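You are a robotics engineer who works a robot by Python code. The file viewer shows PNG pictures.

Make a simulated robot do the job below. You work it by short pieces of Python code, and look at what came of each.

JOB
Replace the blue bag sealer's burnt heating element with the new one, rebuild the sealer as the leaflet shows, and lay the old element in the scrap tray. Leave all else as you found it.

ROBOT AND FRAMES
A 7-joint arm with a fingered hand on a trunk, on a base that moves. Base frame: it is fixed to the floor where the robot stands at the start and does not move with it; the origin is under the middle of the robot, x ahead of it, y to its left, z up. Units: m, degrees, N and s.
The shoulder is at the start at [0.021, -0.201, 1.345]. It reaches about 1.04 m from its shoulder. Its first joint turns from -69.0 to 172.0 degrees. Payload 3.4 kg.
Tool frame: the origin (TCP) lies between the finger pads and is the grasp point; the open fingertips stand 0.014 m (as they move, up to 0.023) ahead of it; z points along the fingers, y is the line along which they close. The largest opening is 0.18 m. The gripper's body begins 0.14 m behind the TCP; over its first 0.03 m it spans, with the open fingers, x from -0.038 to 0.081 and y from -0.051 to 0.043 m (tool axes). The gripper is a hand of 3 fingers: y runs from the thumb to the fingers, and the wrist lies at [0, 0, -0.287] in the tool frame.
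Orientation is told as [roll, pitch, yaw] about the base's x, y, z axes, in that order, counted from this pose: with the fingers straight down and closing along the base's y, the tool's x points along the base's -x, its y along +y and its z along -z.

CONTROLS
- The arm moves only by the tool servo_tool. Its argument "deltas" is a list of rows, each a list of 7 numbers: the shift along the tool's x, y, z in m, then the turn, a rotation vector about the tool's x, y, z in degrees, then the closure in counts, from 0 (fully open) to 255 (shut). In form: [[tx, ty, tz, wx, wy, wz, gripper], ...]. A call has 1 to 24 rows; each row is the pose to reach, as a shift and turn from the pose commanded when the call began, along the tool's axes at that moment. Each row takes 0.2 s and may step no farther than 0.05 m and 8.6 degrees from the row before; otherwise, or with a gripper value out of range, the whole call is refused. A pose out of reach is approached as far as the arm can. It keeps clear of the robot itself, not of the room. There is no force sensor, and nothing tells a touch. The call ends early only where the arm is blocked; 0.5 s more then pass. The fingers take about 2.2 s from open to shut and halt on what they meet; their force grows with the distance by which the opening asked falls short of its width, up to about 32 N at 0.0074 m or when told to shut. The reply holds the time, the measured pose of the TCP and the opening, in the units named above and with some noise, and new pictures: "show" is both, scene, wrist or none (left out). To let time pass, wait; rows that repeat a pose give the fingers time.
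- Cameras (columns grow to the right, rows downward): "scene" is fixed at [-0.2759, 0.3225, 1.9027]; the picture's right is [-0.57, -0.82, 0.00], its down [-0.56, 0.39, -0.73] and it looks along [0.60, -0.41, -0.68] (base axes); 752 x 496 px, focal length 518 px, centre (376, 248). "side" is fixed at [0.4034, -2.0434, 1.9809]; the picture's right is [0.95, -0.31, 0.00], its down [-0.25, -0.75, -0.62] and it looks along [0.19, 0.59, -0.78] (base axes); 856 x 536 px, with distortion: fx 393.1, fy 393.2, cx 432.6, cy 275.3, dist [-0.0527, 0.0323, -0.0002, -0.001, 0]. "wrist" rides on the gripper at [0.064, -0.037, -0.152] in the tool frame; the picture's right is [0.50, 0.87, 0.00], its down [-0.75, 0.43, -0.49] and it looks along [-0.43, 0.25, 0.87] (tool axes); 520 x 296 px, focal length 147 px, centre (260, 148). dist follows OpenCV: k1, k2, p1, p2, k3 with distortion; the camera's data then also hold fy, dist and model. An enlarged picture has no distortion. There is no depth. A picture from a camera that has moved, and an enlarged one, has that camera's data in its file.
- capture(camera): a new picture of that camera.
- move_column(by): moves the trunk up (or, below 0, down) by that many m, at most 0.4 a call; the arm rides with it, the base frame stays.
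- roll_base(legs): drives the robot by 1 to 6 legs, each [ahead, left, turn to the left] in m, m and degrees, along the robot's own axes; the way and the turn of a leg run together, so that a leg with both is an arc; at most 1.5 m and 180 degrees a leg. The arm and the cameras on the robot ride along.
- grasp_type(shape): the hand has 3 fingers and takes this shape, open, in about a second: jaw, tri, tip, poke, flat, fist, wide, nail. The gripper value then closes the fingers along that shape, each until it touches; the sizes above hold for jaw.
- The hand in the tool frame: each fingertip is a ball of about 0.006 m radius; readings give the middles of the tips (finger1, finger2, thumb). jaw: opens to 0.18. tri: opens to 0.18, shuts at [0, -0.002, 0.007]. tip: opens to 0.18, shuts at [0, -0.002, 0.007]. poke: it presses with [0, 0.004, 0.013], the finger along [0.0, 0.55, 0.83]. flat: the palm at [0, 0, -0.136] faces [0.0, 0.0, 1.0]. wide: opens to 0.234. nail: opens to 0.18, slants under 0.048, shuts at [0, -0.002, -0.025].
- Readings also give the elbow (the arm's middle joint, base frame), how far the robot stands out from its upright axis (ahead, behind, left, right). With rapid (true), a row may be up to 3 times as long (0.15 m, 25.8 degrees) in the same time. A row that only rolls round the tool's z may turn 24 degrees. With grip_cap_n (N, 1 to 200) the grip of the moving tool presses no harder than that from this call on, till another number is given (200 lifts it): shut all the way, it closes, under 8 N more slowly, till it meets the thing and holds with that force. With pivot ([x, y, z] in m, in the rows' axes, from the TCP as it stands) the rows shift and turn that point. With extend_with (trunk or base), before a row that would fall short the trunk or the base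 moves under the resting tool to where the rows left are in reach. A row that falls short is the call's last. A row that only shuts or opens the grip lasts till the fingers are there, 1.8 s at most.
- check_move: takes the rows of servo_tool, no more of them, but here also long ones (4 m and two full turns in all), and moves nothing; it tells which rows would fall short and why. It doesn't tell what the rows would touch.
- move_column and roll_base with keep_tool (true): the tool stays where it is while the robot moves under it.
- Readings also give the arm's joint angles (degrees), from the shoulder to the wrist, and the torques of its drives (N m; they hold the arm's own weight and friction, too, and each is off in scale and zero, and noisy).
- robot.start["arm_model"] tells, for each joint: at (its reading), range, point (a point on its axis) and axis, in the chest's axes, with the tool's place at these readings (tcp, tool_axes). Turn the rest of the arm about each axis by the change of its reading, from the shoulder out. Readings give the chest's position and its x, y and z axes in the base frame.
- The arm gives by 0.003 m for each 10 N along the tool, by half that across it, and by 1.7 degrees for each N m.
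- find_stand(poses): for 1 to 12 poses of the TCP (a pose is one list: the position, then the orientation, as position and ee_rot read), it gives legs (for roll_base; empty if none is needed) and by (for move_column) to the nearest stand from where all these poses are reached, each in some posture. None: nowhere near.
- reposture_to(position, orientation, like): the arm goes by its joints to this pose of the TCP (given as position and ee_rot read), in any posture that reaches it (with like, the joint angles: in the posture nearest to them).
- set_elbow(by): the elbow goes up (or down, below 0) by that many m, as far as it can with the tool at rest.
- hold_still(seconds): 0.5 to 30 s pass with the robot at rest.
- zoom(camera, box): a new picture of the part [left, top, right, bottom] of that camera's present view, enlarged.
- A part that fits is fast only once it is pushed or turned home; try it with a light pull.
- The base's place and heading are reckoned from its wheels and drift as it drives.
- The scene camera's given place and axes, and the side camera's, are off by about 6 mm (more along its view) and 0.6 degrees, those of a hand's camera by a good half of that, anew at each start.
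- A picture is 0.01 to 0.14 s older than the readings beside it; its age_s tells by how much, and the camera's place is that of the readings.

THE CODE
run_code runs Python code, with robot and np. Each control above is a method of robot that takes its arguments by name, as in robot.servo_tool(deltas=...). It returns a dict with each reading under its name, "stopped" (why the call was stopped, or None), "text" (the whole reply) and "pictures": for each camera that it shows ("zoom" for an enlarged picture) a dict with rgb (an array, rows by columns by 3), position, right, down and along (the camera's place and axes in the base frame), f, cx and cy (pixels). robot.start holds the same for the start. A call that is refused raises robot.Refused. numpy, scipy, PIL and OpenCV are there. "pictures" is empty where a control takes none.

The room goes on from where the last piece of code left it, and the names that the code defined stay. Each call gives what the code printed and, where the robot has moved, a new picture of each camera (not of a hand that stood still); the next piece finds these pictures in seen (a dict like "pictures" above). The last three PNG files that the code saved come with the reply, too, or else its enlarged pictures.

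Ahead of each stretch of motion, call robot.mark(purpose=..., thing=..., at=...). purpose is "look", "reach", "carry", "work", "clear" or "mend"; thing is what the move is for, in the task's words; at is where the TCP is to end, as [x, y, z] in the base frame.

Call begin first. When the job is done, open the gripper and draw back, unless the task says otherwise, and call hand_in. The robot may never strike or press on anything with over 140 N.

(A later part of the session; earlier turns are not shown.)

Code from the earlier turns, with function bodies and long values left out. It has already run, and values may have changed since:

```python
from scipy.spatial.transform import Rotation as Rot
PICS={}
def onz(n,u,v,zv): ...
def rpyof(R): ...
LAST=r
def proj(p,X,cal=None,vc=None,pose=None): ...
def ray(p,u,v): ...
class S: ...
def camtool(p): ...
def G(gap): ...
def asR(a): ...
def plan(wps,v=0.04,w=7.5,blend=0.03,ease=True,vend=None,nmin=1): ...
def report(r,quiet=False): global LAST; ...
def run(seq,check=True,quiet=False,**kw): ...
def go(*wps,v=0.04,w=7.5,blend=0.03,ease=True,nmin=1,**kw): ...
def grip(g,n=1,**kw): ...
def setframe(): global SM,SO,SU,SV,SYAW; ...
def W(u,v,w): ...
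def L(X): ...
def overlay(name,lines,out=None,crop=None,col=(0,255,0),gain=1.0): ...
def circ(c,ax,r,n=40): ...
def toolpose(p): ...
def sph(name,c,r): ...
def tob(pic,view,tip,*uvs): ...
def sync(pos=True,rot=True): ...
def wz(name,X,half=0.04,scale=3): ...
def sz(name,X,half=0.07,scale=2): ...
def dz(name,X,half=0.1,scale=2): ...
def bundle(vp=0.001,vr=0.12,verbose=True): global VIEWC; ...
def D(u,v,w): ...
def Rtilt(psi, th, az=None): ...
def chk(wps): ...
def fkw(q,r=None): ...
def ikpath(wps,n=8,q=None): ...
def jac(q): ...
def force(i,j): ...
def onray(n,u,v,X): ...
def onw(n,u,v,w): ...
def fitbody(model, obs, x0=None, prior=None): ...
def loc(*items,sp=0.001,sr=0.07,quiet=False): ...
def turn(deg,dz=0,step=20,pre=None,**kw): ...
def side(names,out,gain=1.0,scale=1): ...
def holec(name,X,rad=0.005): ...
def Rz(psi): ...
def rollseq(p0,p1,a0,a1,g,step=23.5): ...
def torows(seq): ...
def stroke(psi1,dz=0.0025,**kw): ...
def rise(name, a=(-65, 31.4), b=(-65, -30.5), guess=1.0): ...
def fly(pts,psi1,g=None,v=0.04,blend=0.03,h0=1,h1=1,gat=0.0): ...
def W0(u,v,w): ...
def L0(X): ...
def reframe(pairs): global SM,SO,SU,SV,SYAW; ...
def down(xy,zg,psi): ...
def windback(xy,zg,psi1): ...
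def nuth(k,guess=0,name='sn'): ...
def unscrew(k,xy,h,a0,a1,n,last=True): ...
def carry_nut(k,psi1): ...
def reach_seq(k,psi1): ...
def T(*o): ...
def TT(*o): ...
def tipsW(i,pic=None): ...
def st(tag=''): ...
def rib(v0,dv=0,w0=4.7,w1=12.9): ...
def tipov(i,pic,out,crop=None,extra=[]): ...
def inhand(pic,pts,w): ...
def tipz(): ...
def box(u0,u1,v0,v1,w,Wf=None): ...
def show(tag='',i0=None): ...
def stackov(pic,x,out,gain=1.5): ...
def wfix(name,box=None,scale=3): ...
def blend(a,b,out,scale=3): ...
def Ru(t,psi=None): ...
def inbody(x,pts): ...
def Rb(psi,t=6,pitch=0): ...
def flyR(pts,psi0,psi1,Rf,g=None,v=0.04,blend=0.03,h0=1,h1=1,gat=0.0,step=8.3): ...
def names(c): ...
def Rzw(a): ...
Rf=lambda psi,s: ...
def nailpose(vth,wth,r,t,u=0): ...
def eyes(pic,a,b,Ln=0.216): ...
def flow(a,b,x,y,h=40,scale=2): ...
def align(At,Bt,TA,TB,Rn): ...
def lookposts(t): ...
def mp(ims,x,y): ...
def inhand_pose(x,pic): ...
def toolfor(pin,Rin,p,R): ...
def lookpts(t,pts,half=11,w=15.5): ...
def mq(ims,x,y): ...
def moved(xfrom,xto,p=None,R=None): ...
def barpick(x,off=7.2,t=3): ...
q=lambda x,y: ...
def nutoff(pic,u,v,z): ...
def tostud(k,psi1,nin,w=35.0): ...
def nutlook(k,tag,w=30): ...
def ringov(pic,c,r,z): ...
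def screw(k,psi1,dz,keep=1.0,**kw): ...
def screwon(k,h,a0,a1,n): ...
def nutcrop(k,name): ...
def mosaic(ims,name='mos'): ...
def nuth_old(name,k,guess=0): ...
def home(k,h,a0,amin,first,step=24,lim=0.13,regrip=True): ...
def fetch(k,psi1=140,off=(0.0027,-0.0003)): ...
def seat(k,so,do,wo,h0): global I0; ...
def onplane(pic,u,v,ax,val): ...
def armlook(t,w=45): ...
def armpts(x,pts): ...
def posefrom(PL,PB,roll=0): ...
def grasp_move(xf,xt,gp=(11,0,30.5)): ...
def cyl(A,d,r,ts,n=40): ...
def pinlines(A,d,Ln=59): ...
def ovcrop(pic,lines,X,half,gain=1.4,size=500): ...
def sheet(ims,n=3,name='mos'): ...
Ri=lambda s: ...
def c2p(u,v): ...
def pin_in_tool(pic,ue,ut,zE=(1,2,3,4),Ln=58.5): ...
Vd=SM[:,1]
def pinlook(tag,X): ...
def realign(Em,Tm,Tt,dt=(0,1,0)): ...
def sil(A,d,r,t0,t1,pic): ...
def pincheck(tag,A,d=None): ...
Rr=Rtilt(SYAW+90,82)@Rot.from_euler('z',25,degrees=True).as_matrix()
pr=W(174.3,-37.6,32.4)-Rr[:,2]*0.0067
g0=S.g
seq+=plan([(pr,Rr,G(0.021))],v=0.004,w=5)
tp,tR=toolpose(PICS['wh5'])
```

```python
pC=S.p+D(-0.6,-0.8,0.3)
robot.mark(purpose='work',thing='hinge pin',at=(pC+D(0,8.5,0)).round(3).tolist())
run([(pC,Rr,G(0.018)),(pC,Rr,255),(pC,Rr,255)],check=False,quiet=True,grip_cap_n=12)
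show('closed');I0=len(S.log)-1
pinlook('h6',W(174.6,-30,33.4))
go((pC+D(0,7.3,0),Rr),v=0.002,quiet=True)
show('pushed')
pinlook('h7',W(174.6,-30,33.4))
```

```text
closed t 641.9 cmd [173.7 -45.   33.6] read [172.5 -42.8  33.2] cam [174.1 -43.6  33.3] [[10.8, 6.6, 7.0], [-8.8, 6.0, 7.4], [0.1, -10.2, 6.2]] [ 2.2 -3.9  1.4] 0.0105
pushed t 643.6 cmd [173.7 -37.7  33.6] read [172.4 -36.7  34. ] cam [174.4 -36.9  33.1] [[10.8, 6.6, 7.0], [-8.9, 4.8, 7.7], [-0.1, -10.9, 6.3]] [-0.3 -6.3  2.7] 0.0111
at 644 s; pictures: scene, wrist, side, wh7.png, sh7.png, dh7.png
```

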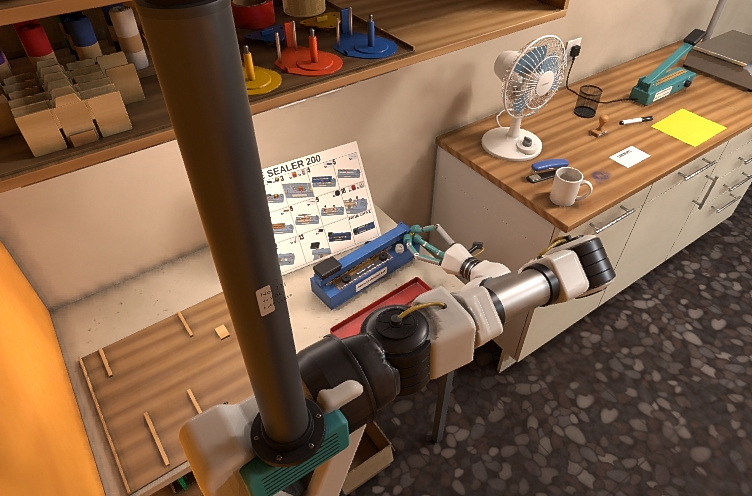

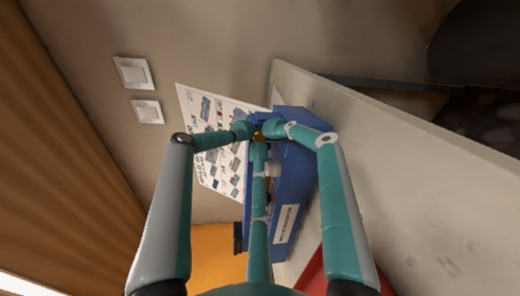

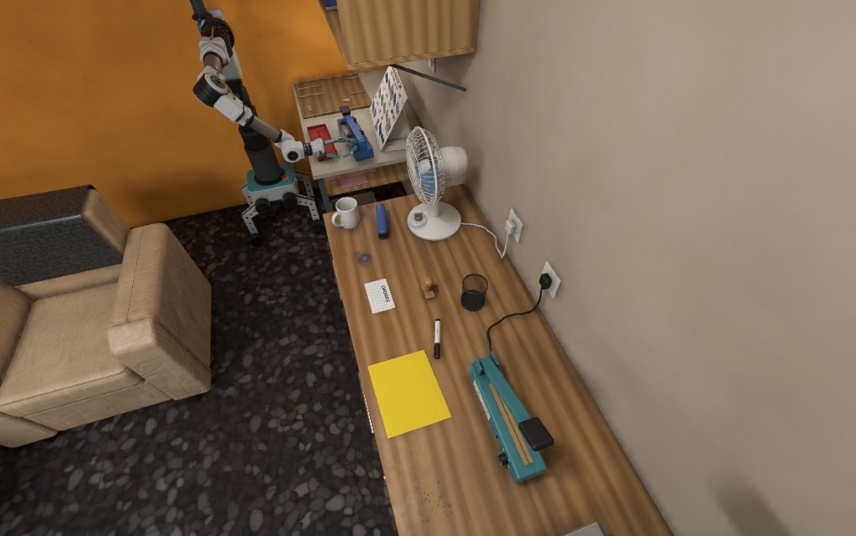

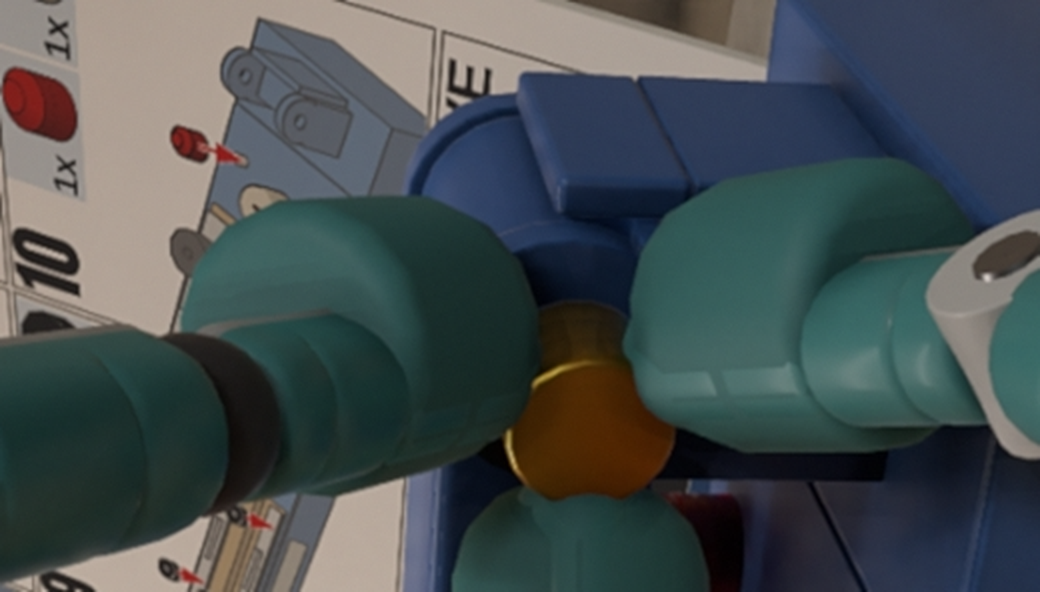

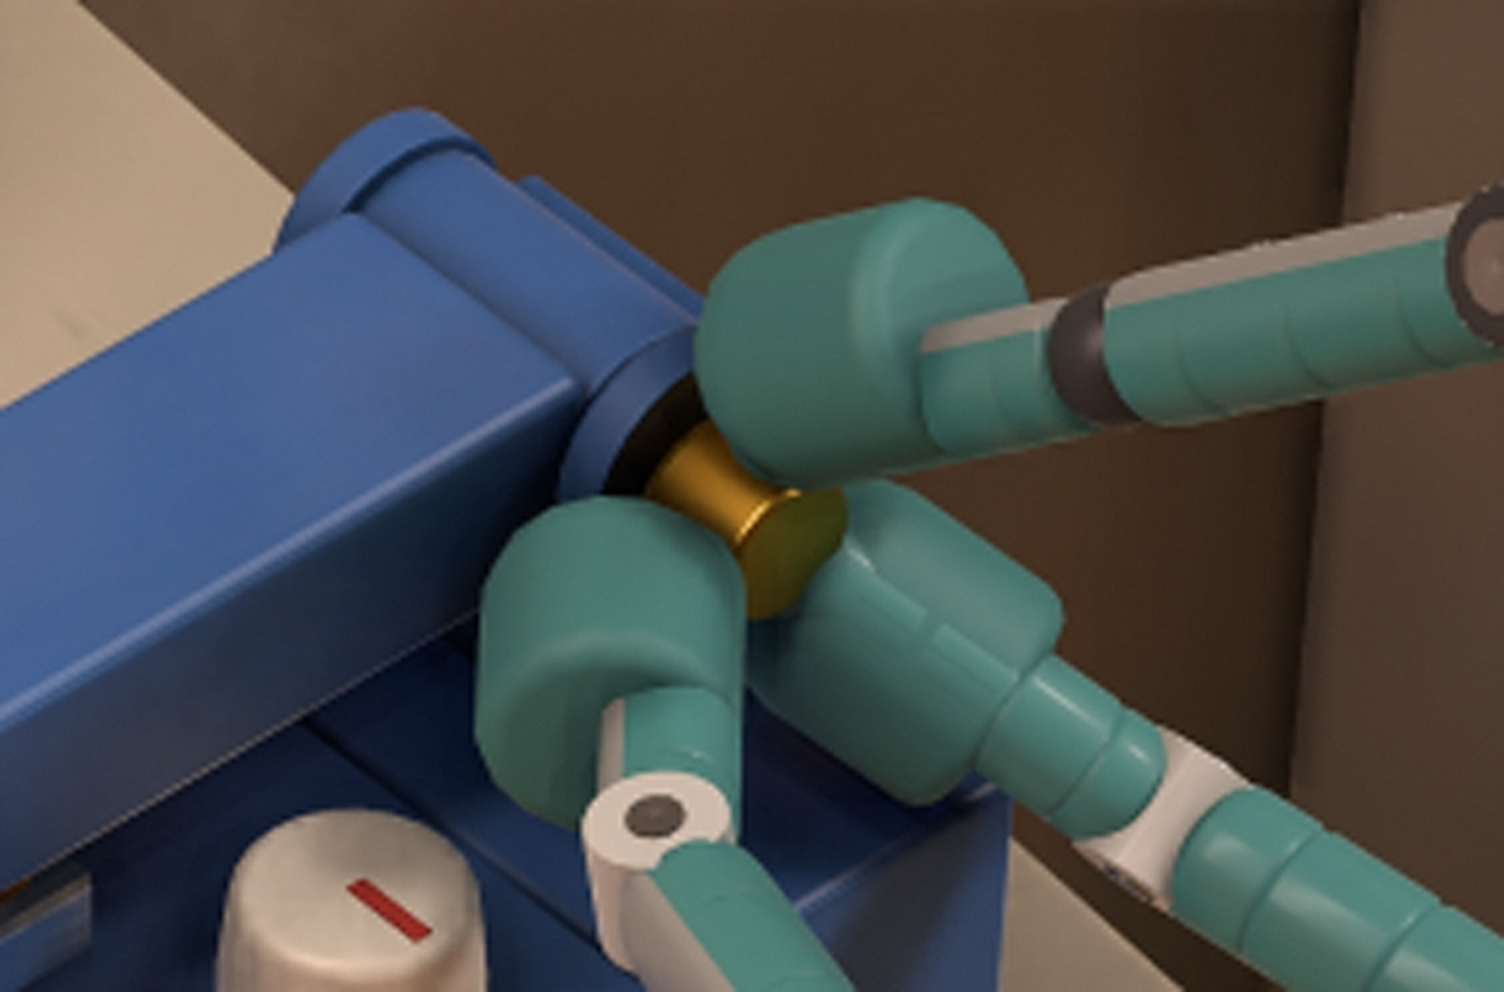

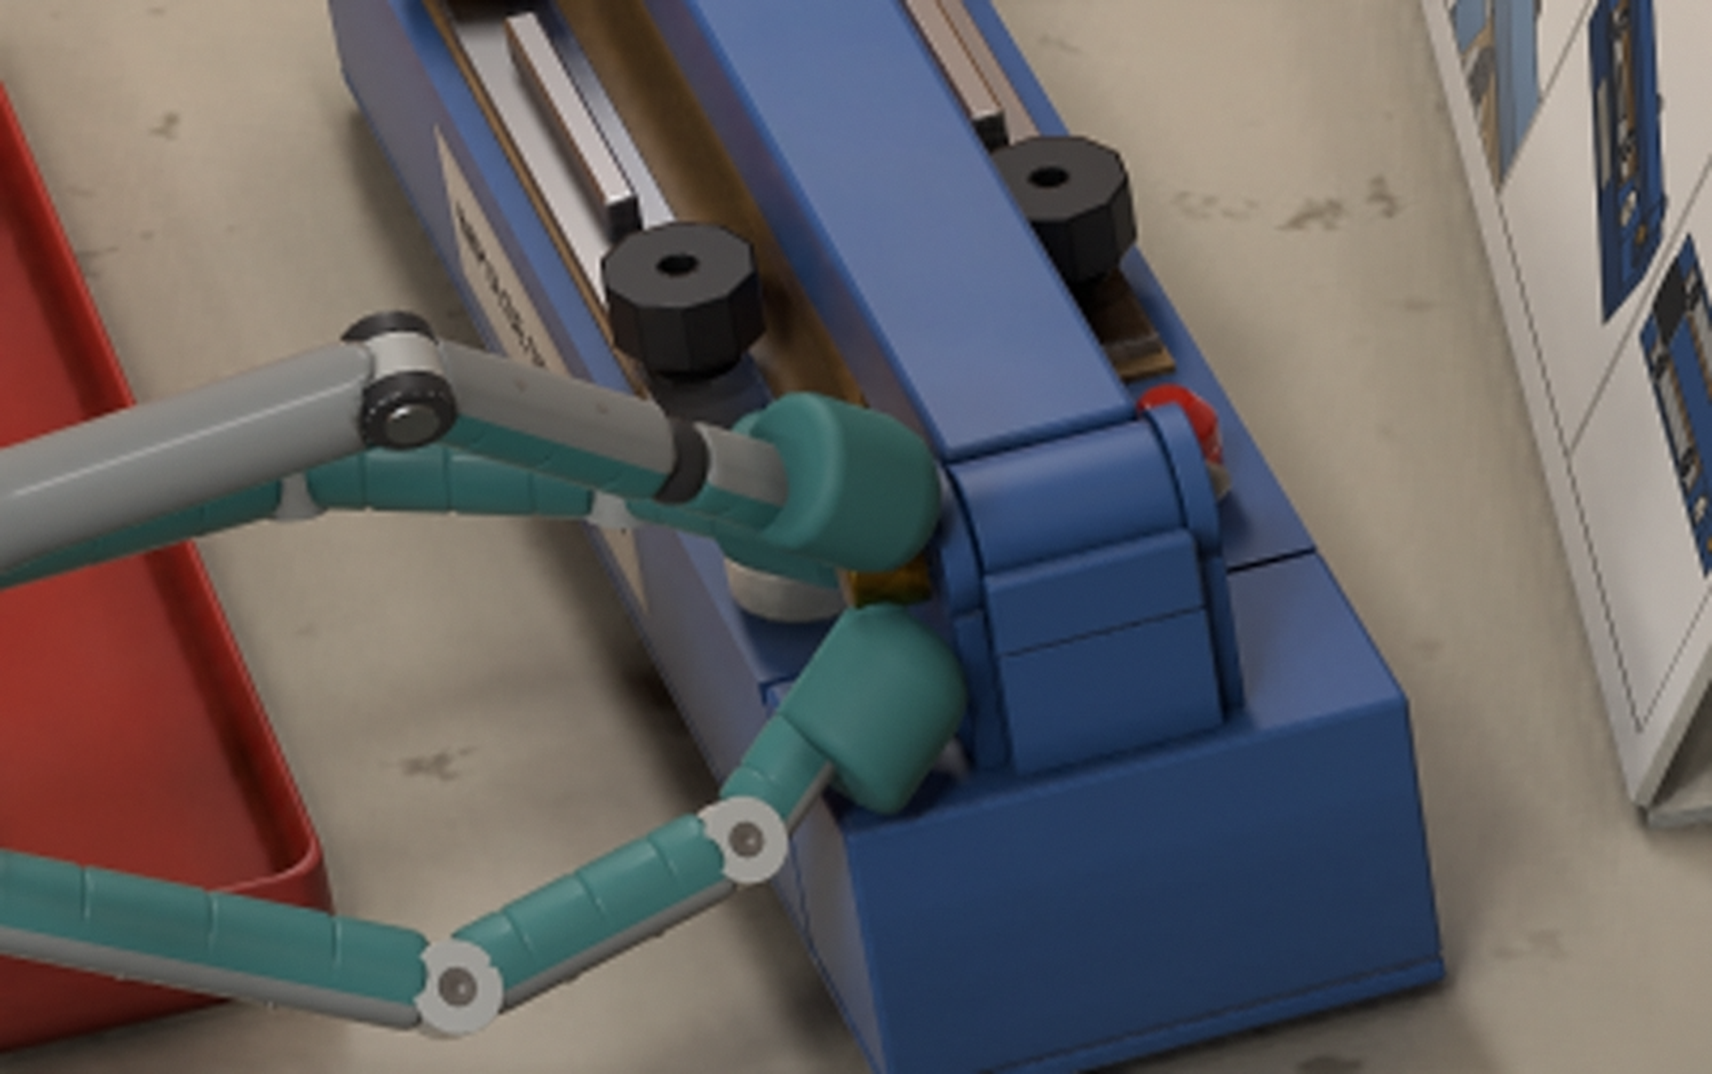

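```python
Xh=W(174.6,0,33)
c=[]
for n,p in PICS.items():
    try:
        if p['cam']=='side':
            uv=proj(n,Xh);H,Wd=p['rgb'].shape[:2];s=p.get('scale',1)
            if 50<uv[0]<Wd*s-50 and 50<uv[1]<H*s-50 and p['f']>2000: c.append((n,int(p['f'])))
    except Exception as e: pass
print(c[:25])
```

```text
[('b2', 2568), ('d3', 5975), ('d4', 5975), ('d5', 2509), ('d8', 5975), ('d14', 5631), ('d16', 4364), ('d17', 4364), ('d18', 4364), ('d36b', 5975), ('d44', 5975), ('d46', 5975), ('d47', 5975), ('d48', 5975), ('d51', 5975), ('d52', 5975), ('d53', 5975), ('d54', 5975), ('d56', 5975), ('dbb1', 5975), ('dbb2', 5975), ('dbb3', 5975), ('dc1', 5975), ('dc2', 5975), ('de0', 5975)]
at 644 s; pictures: none, as the robot has not moved
```

```python
def cropn(n,X,half,size=800,gain=1.5,lines=()):
    return ovcrop(n,list(lines),X,half,gain=gain,size=size)
ln=cyl(W(174.6,-33.7,32.6),Vd,7,(0.3,12))+cyl(W(174.6,-33.7,32.6),Vd,3,(60,))
sheet([cropn(n,W(174.6,-3,33),0.04,lines=l) for l in ((),ln) for n in ('d3','dh7')],2,'o')
```

```text
at 644 s; pictures: tmp.png, o.png
```

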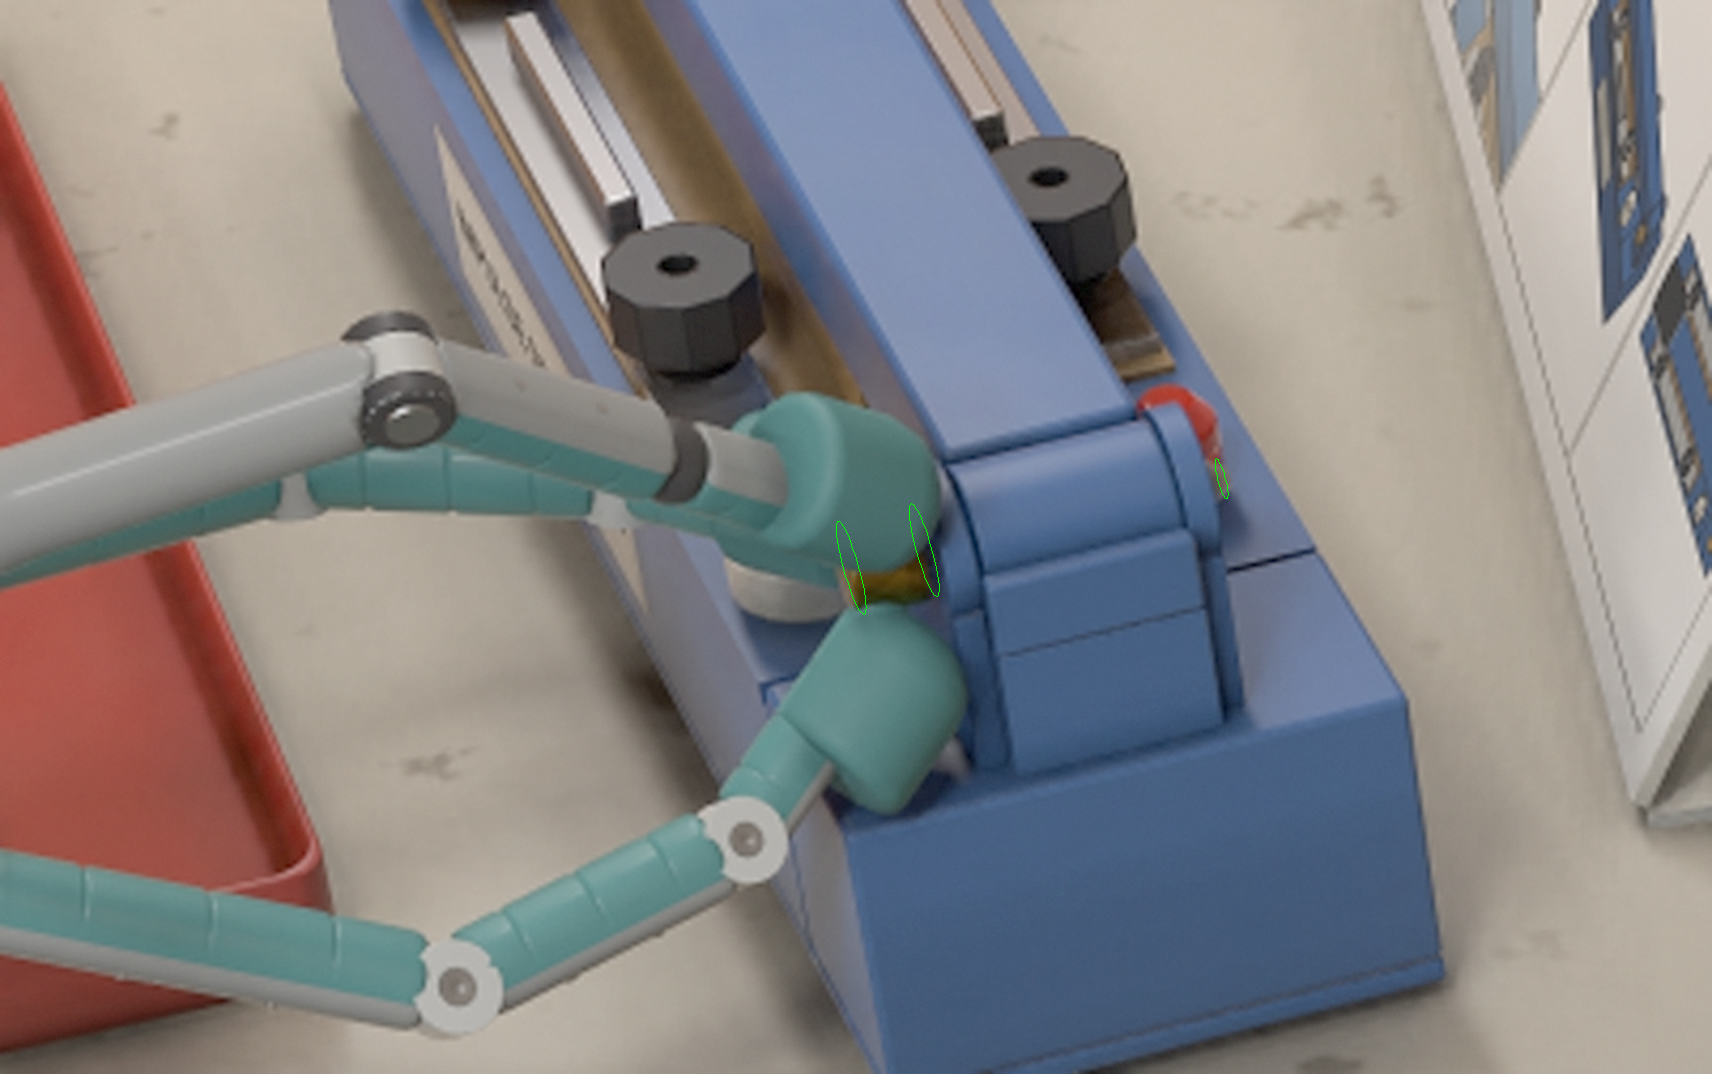

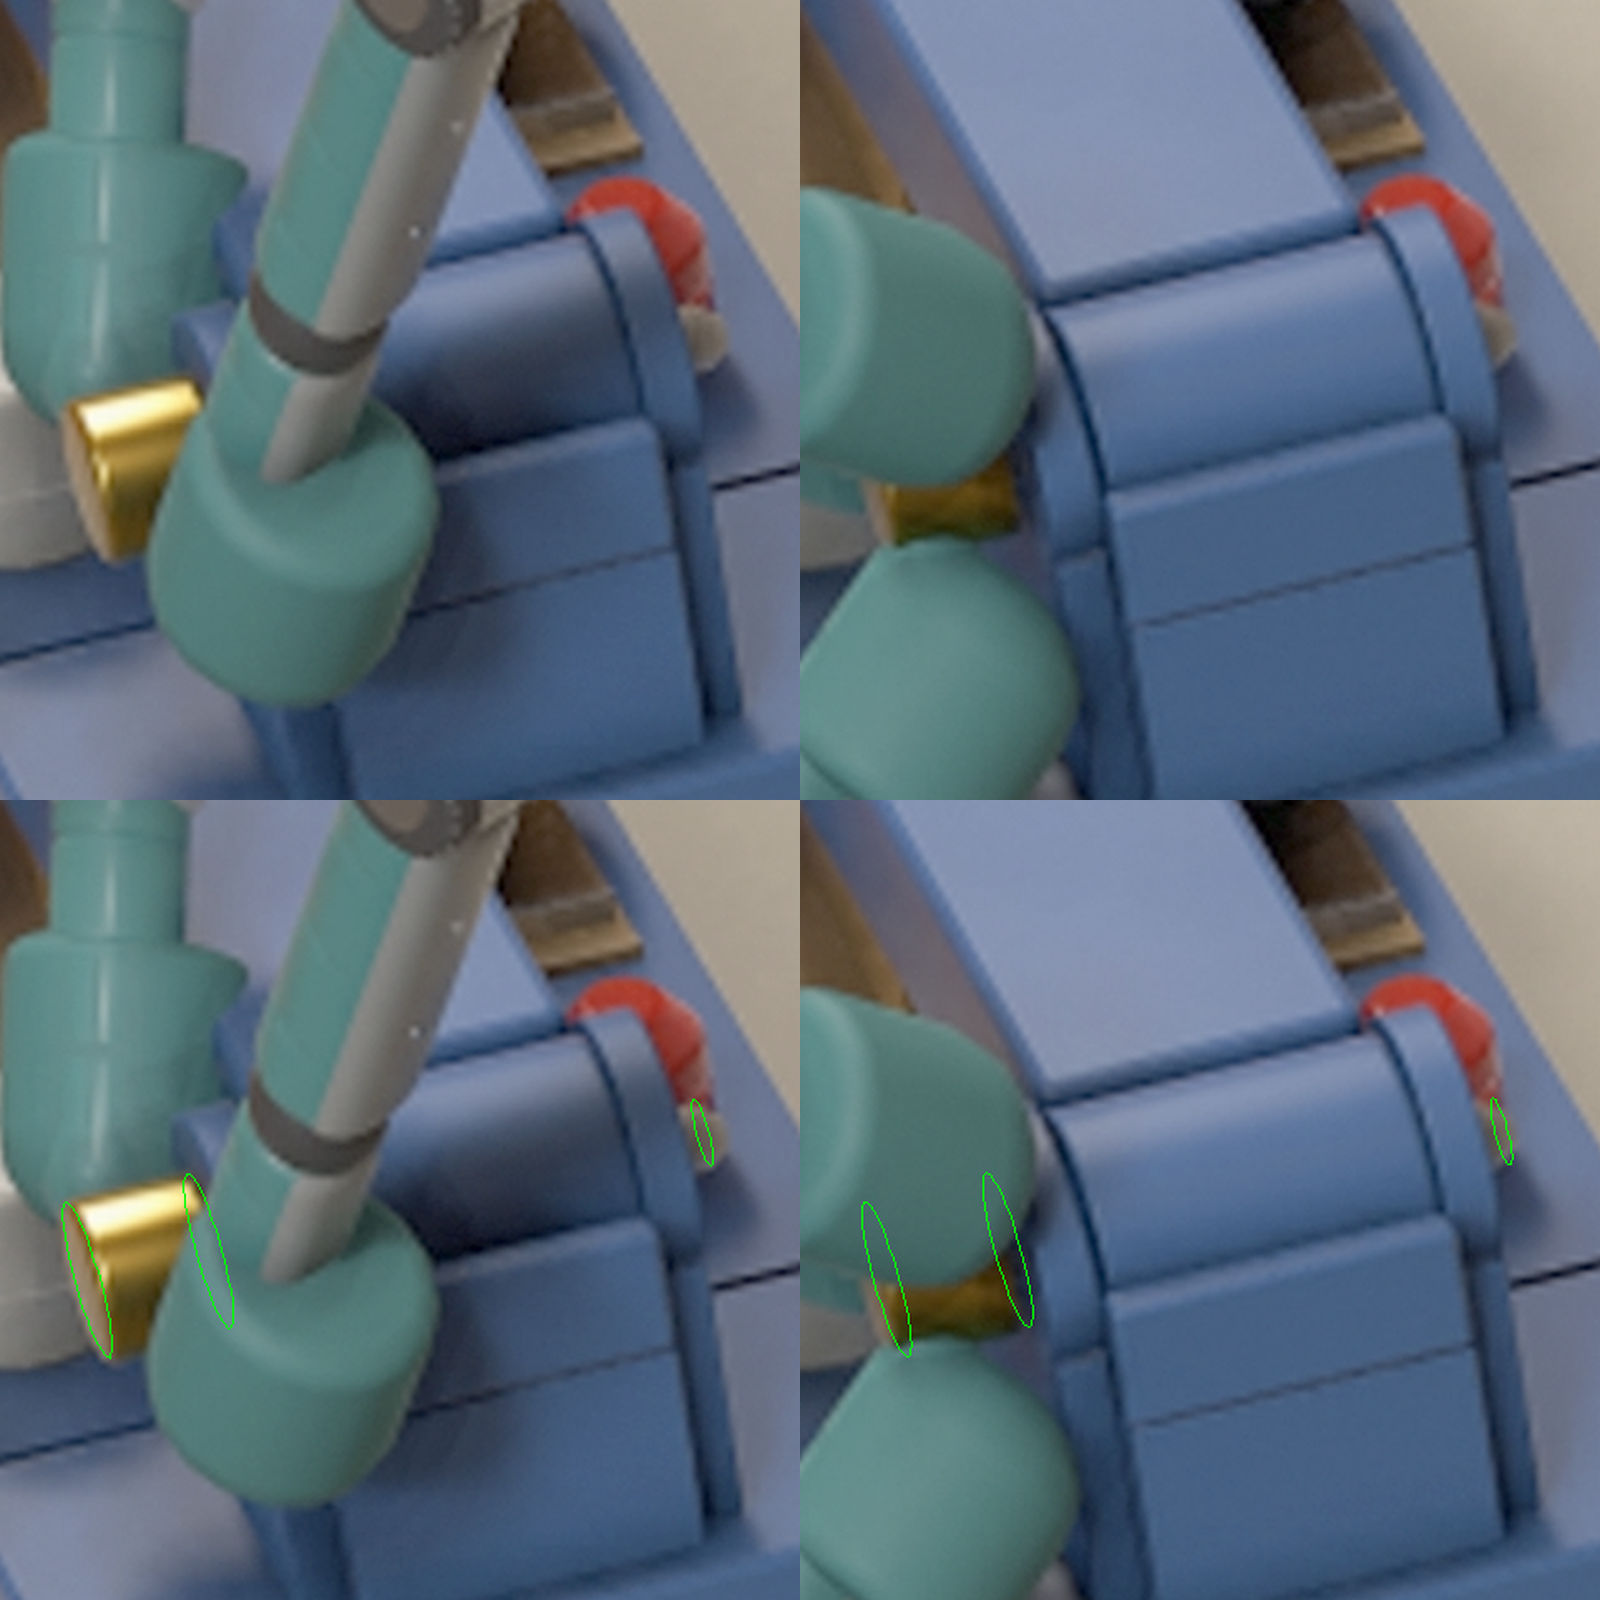

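```python
I0=len(S.log)-1
go((pC+D(0,9.6,0),Rr),v=0.001,quiet=True)
show('pushed')
pinlook('h8',W(174.6,-30,33.4))
sheet([cropn(n,W(174.6,-3,33),0.04,size=650) for n in ('d3','dh7','dh8')]+[cropn(n,W(174.6,-28,33),0.03,size=650) for n in ('sh5','sh7','sh8')],3,'o')
```

```text
pushed t 644.8 cmd [173.7 -35.4  33.6] read [171.7 -34.6  35.2] cam [173.9 -35.9  33.5] [[10.8, 6.6, 7.0], [-9.1, 6.0, 7.4], [-0.1, -10.9, 6.3]] [-0.3 -1.   0.3] 0.0109
at 645 s; pictures: scene, wrist, side, dh8.png, tmp.png, o.png
```

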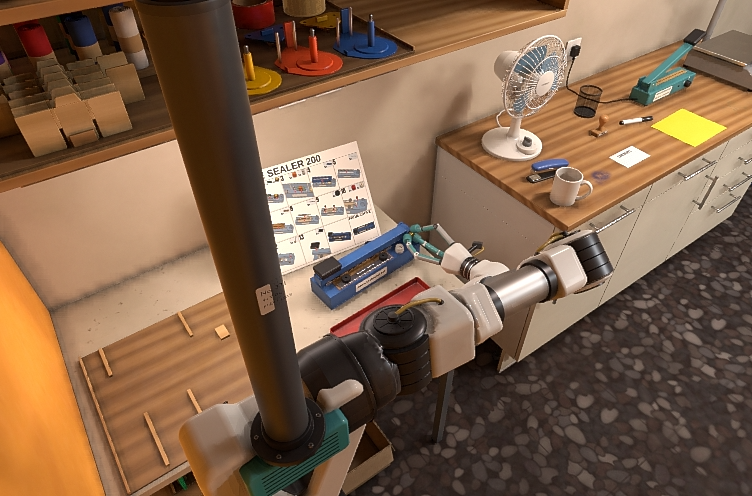

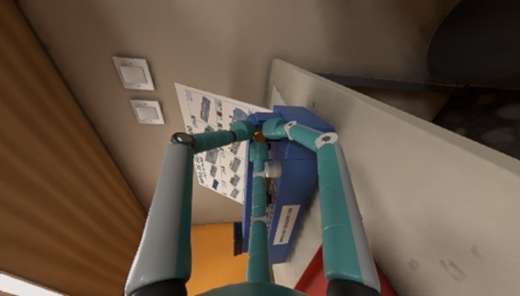

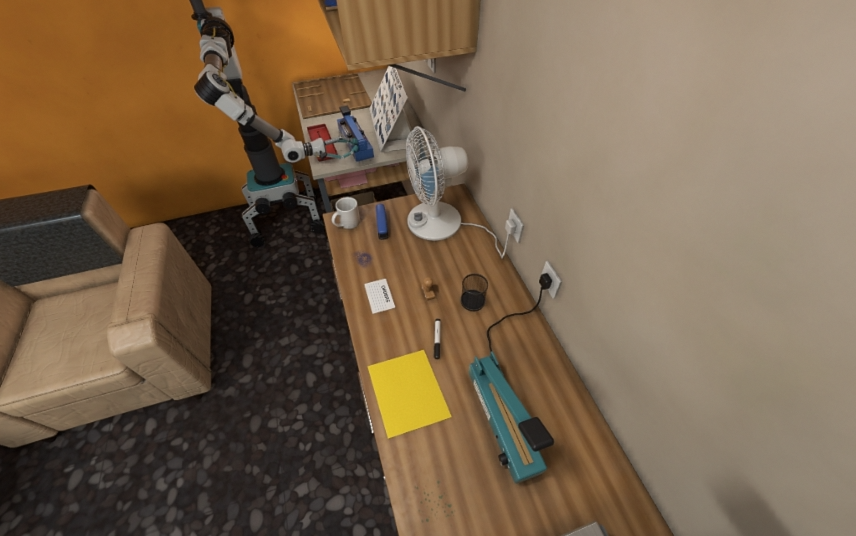

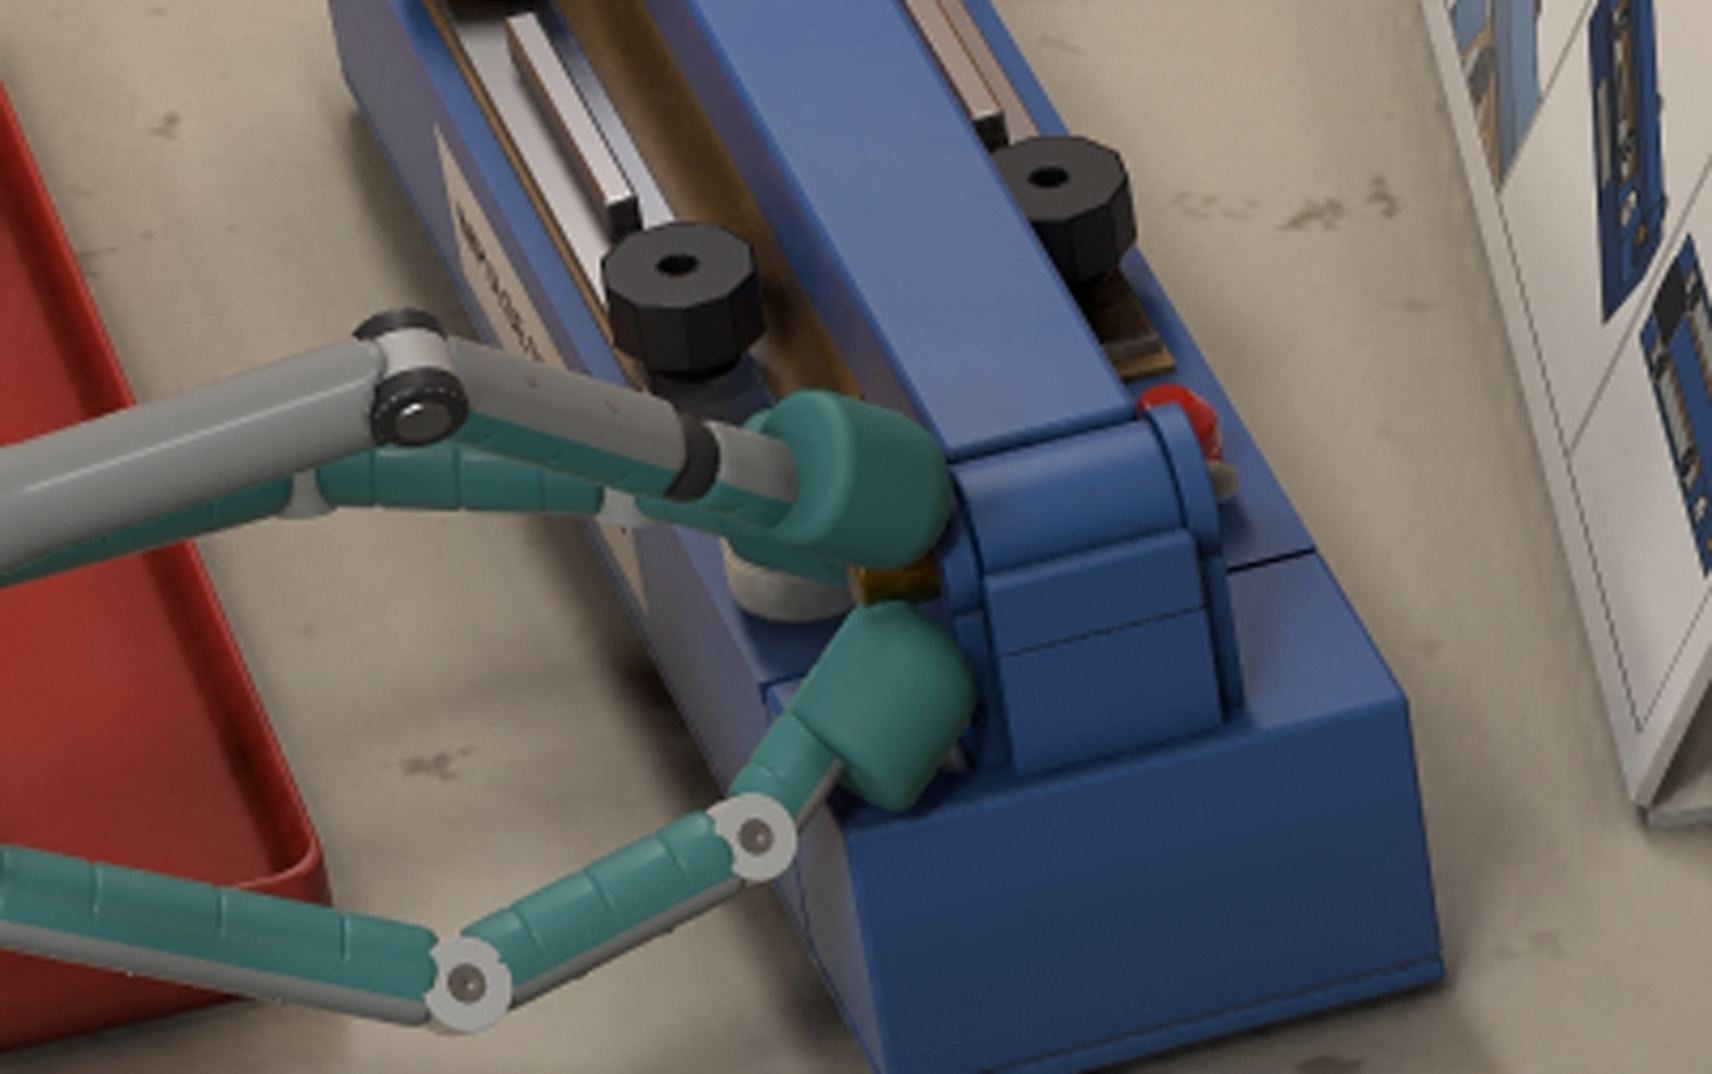

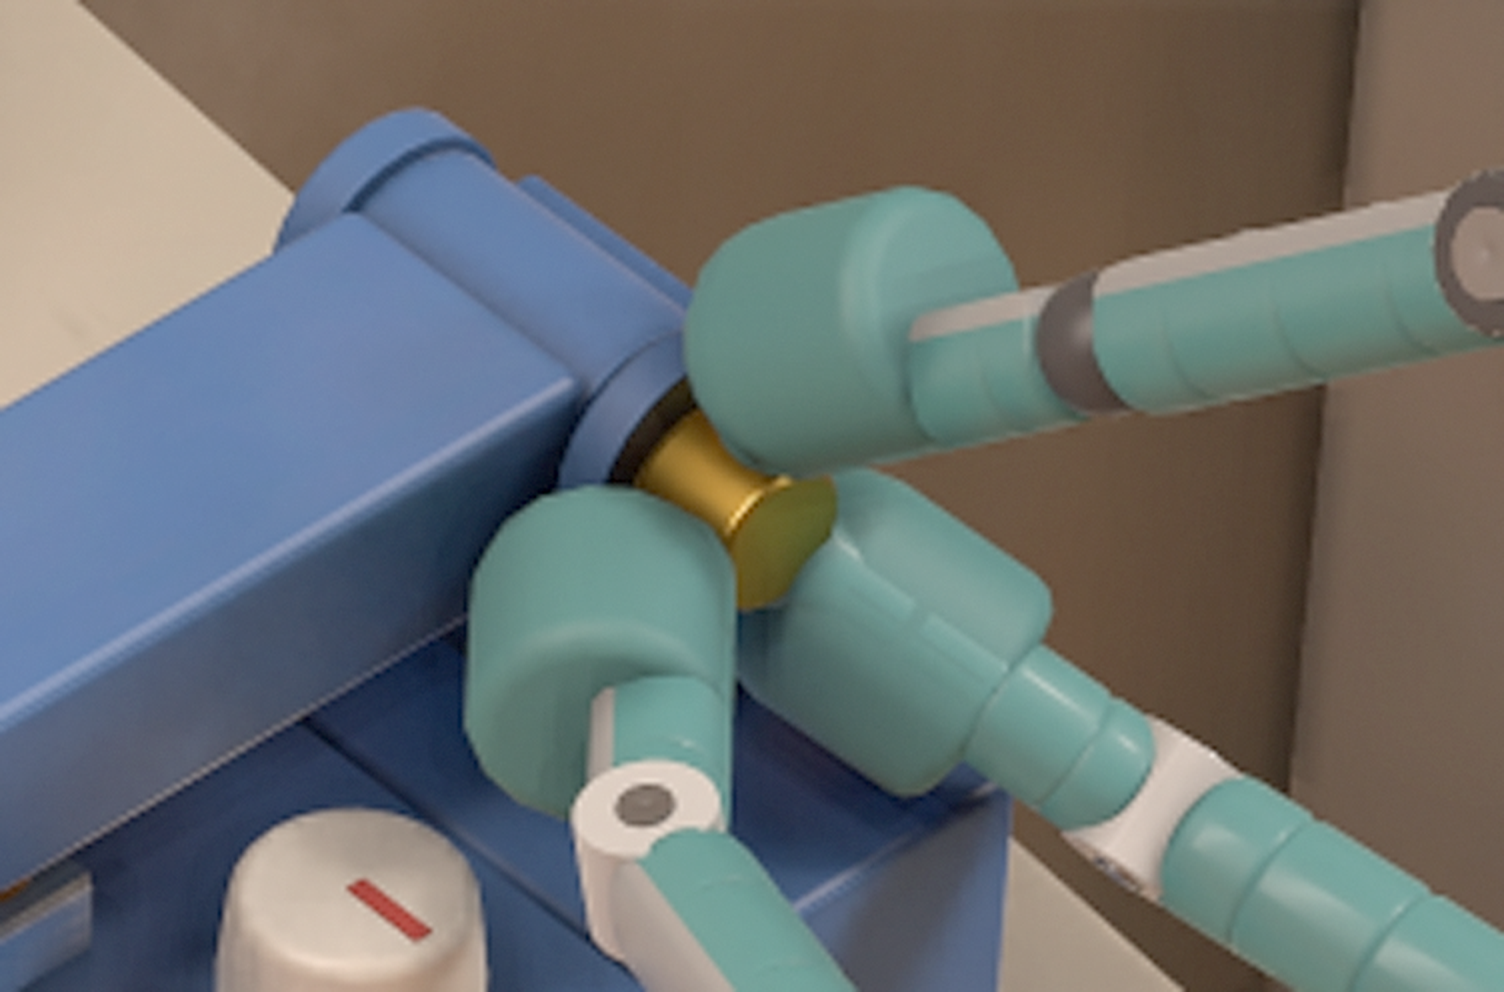

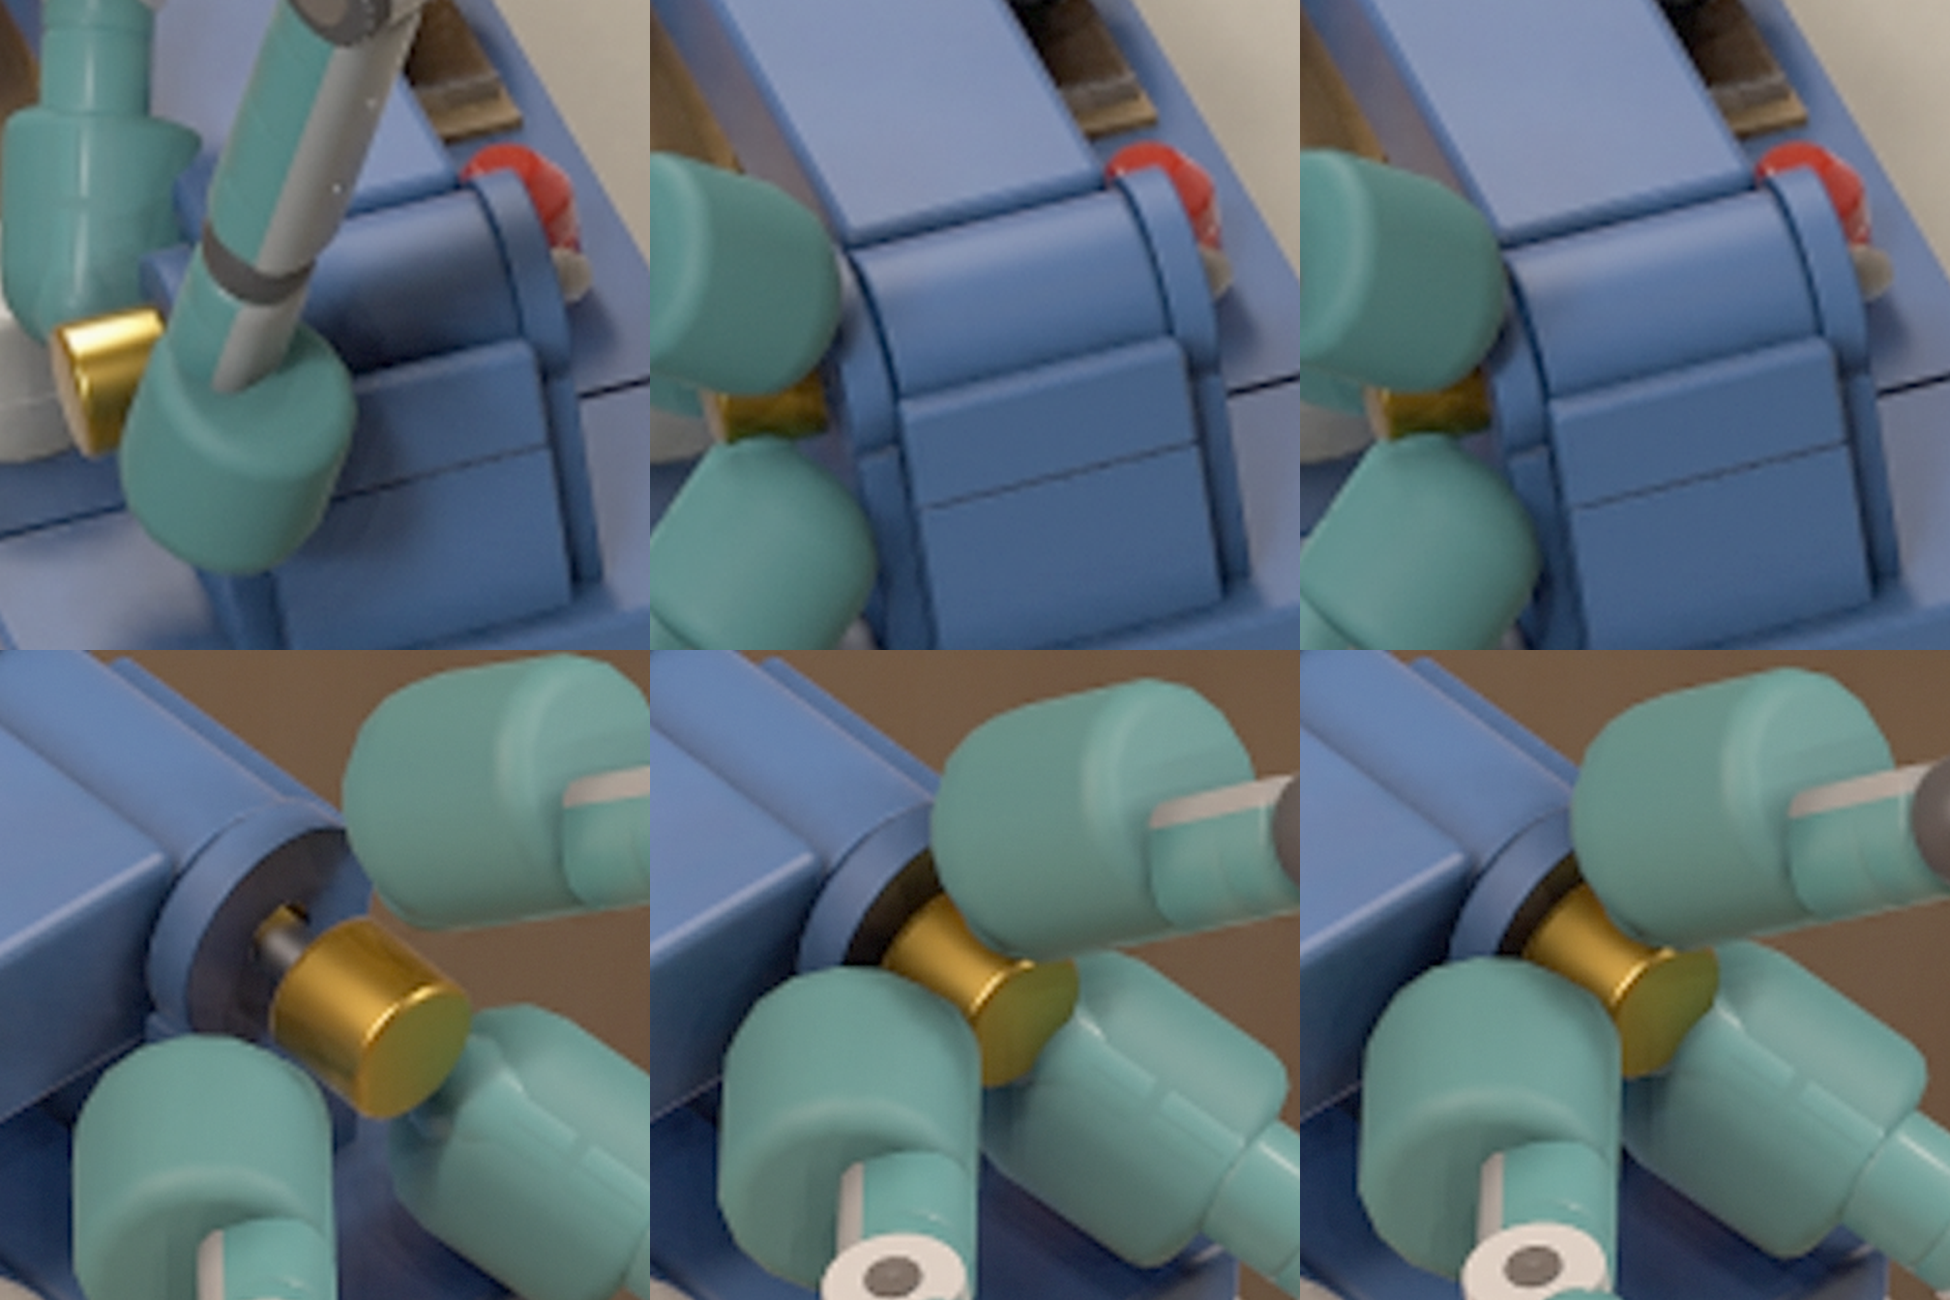

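```python
for i,e in enumerate(S.log[:40]):
    c=L(e[0])
    if abs(c[0]-174)<15 and c[1]>-130 and c[2]<45:
        print(i,c.round(1),L(e[2]).round(1),L(e[4]).round(1),force(max(i-1,0),i)[0],np.round(e[7],2),(np.array(e[8])*1000).round(1).tolist())
print(list(PICS.keys())[:70])
```

```text
1 [175.4 -35.2  39.6] [174.8 -33.8  39.9] [176.7 -33.9  40.4] [ 0.6  1.3 -0.9] [13.81 14.1   7.6   3.64  0.98 -0.37 -0.07] [[17.1, 8.7, 6.9], [-16.2, 11.3, 7.1], [-0.3, -18.7, 7.4]]
2 [174.3 -35.4  38.9] [175.9 -35.1  38.8] [177.2 -37.4  38.7] [-5.1  2.   0.5] [14.87 10.54  7.62  5.5   2.51 -0.3  -0.11] [[3.0, -4.6, 1.2], [3.1, 4.5, 2.6], [-0.1, -10.1, 3.9]]
3 [175.1 -53.   33.5] [174.1 -53.   32.6] [175.4 -52.   33.2] [-0.9  2.4  0.7] [  1.06 -15.38   6.73   7.32   0.47   0.14  -0.05] [[18.7, 10.9, 7.0], [-18.3, 11.1, 7.7], [0.2, -21.5, 7.1]]
4 [175.2 -35.3  32.4] [172.4 -35.4  32.6] [174.9 -35.3  33. ] [ 0.7  2.8 -2.1] [  1.39 -15.48   5.24   6.19   0.22  -0.02  -0.1 ] [[11.6, 5.4, 6.8], [-8.7, 4.9, 7.1], [-0.8, -12.4, 7.1]]
5 [175.2 -47.3  32.4] [172.8 -46.4  32.8] [175.  -46.9  32.1] [ 0.1 -1.   1.2] [  1.73 -15.96   5.96   6.39   0.47   0.05  -0.1 ] [[10.3, 5.7, 6.7], [-8.7, 4.9, 7.1], [0.7, -10.6, 6.4]]
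6 [175.  -95.3  32.4] [174.1 -93.9  33.7] [174.3 -94.   33.3] [-1.2 -5.8  1. ] [ -1.07 -15.19   6.91   6.65   0.61   0.21  -0.12] [[9.8, 4.8, 7.1], [-8.7, 4.9, 7.1], [0.7, -10.6, 6.4]]
['a1', 'a2', 'a3', 'b1', 'b2', 'b3', 'c1', 'c2', 'c3', 'd1', 'd2', 'd3', 'e1', 'e2', 'e3', 'w1a', 'w1b', 'w1c', 'w2a', 'w2b', 's2', 'w2c', 's2b', 'w3', 's3', 'w3b', 'w4', 's4', 'd4', 'w5', 's5', 'd5', 'w5b', 'w5c', 'w6', 's6', 'w7', 's7', 'w8', 's8', 'd8', 'w9', 'd9', 'w9b', 'w9c', 'w10', 'w11', 'w12', 's12', 'w12b', 'w13', 's13', 's14', 'd14', 'w14', 'w15', 's15', 's15b', 's16', 'd16', 's17', 'd17', 's18', 'd18', 's19', 'd19', 's20', 'd20', 'w20a', 'w20b']
at 645 s; pictures: none, as the robot has not moved
```

```python
go((pC+D(0,10.8,0),Rr),v=0.001,quiet=True)
show('pushed')
pinlook('h9',W(174.6,-30,33.4))
sheet([cropn(n,W(174.6,-3,33),0.04,size=650) for n in ('dh7','dh8','dh9')]+[cropn(n,W(174.6,-28,33),0.03,size=650) for n in ('sh7','sh8','sh9')],3,'o')
import cv2
def shift(a,b,X,half=18):
    out=[]
    for n in (a,b):
        p=PICS[n];uv=proj(n,X)/p['scale'];g=cv2.cvtColor(p['rgb'],cv2.COLOR_RGB2GRAY).astype('float32')
        out.append((g,uv))
    (ga,ua),(gb,ub)=out
    t=cv2.getRectSubPix(ga,(2*half+1,2*half+1),tuple(map(float,ua)));s=cv2.getRectSubPix(gb,(2*half+31,2*half+31),tuple(map(float,ub)))
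    k=8;t=cv2.resize(t,None,fx=k,fy=k,interpolation=cv2.INTER_CUBIC);s=cv2.resize(s,None,fx=k,fy=k,interpolation=cv2.INTER_CUBIC)
    m=cv2.matchTemplate(s,t,cv2.TM_CCOEFF_NORMED);_,mx,_,loc=cv2.minMaxLoc(m);d=np.array(loc)/k-15
    dv=(proj(a,X+Vd*0.001)-proj(a,X))/PICS[a]['scale']
    return round(float(d@dv/(dv@dv)),2),round(mx,2)
for a,b in (('h7','h8'),('h8','h9')):
    print(a,b,'head',shift('s'+a,'s'+b,W(174.6,-33.5,36),10),'thumb',shift('s'+a,'s'+b,W(184,-42,56),25),'sealer',shift('d'+a,'d'+b,W(194,44,0),25),shift('s'+a,'s'+b,W(174,20,44),25))
```

```text
pushed t 645.2 cmd [173.7 -34.2  33.6] read [171.7 -34.6  35.3] cam [173.8 -35.8  33.6] [[10.8, 6.6, 7.0], [-9.1, 6.0, 7.4], [-0.1, -10.9, 6.3]] [-0.1 -0.4  0.7] 0.0109
h7 h8 head (1.46, 0.98) thumb (1.63, 1.0) sealer (0.0, 1.0) (0.0, 1.0)
h8 h9 head (-0.04, 0.96) thumb (0.02, 0.99) sealer (0.0, 1.0) (0.0, 1.0)
at 645 s; pictures: scene, wrist, side, dh9.png, tmp.png, o.png
```

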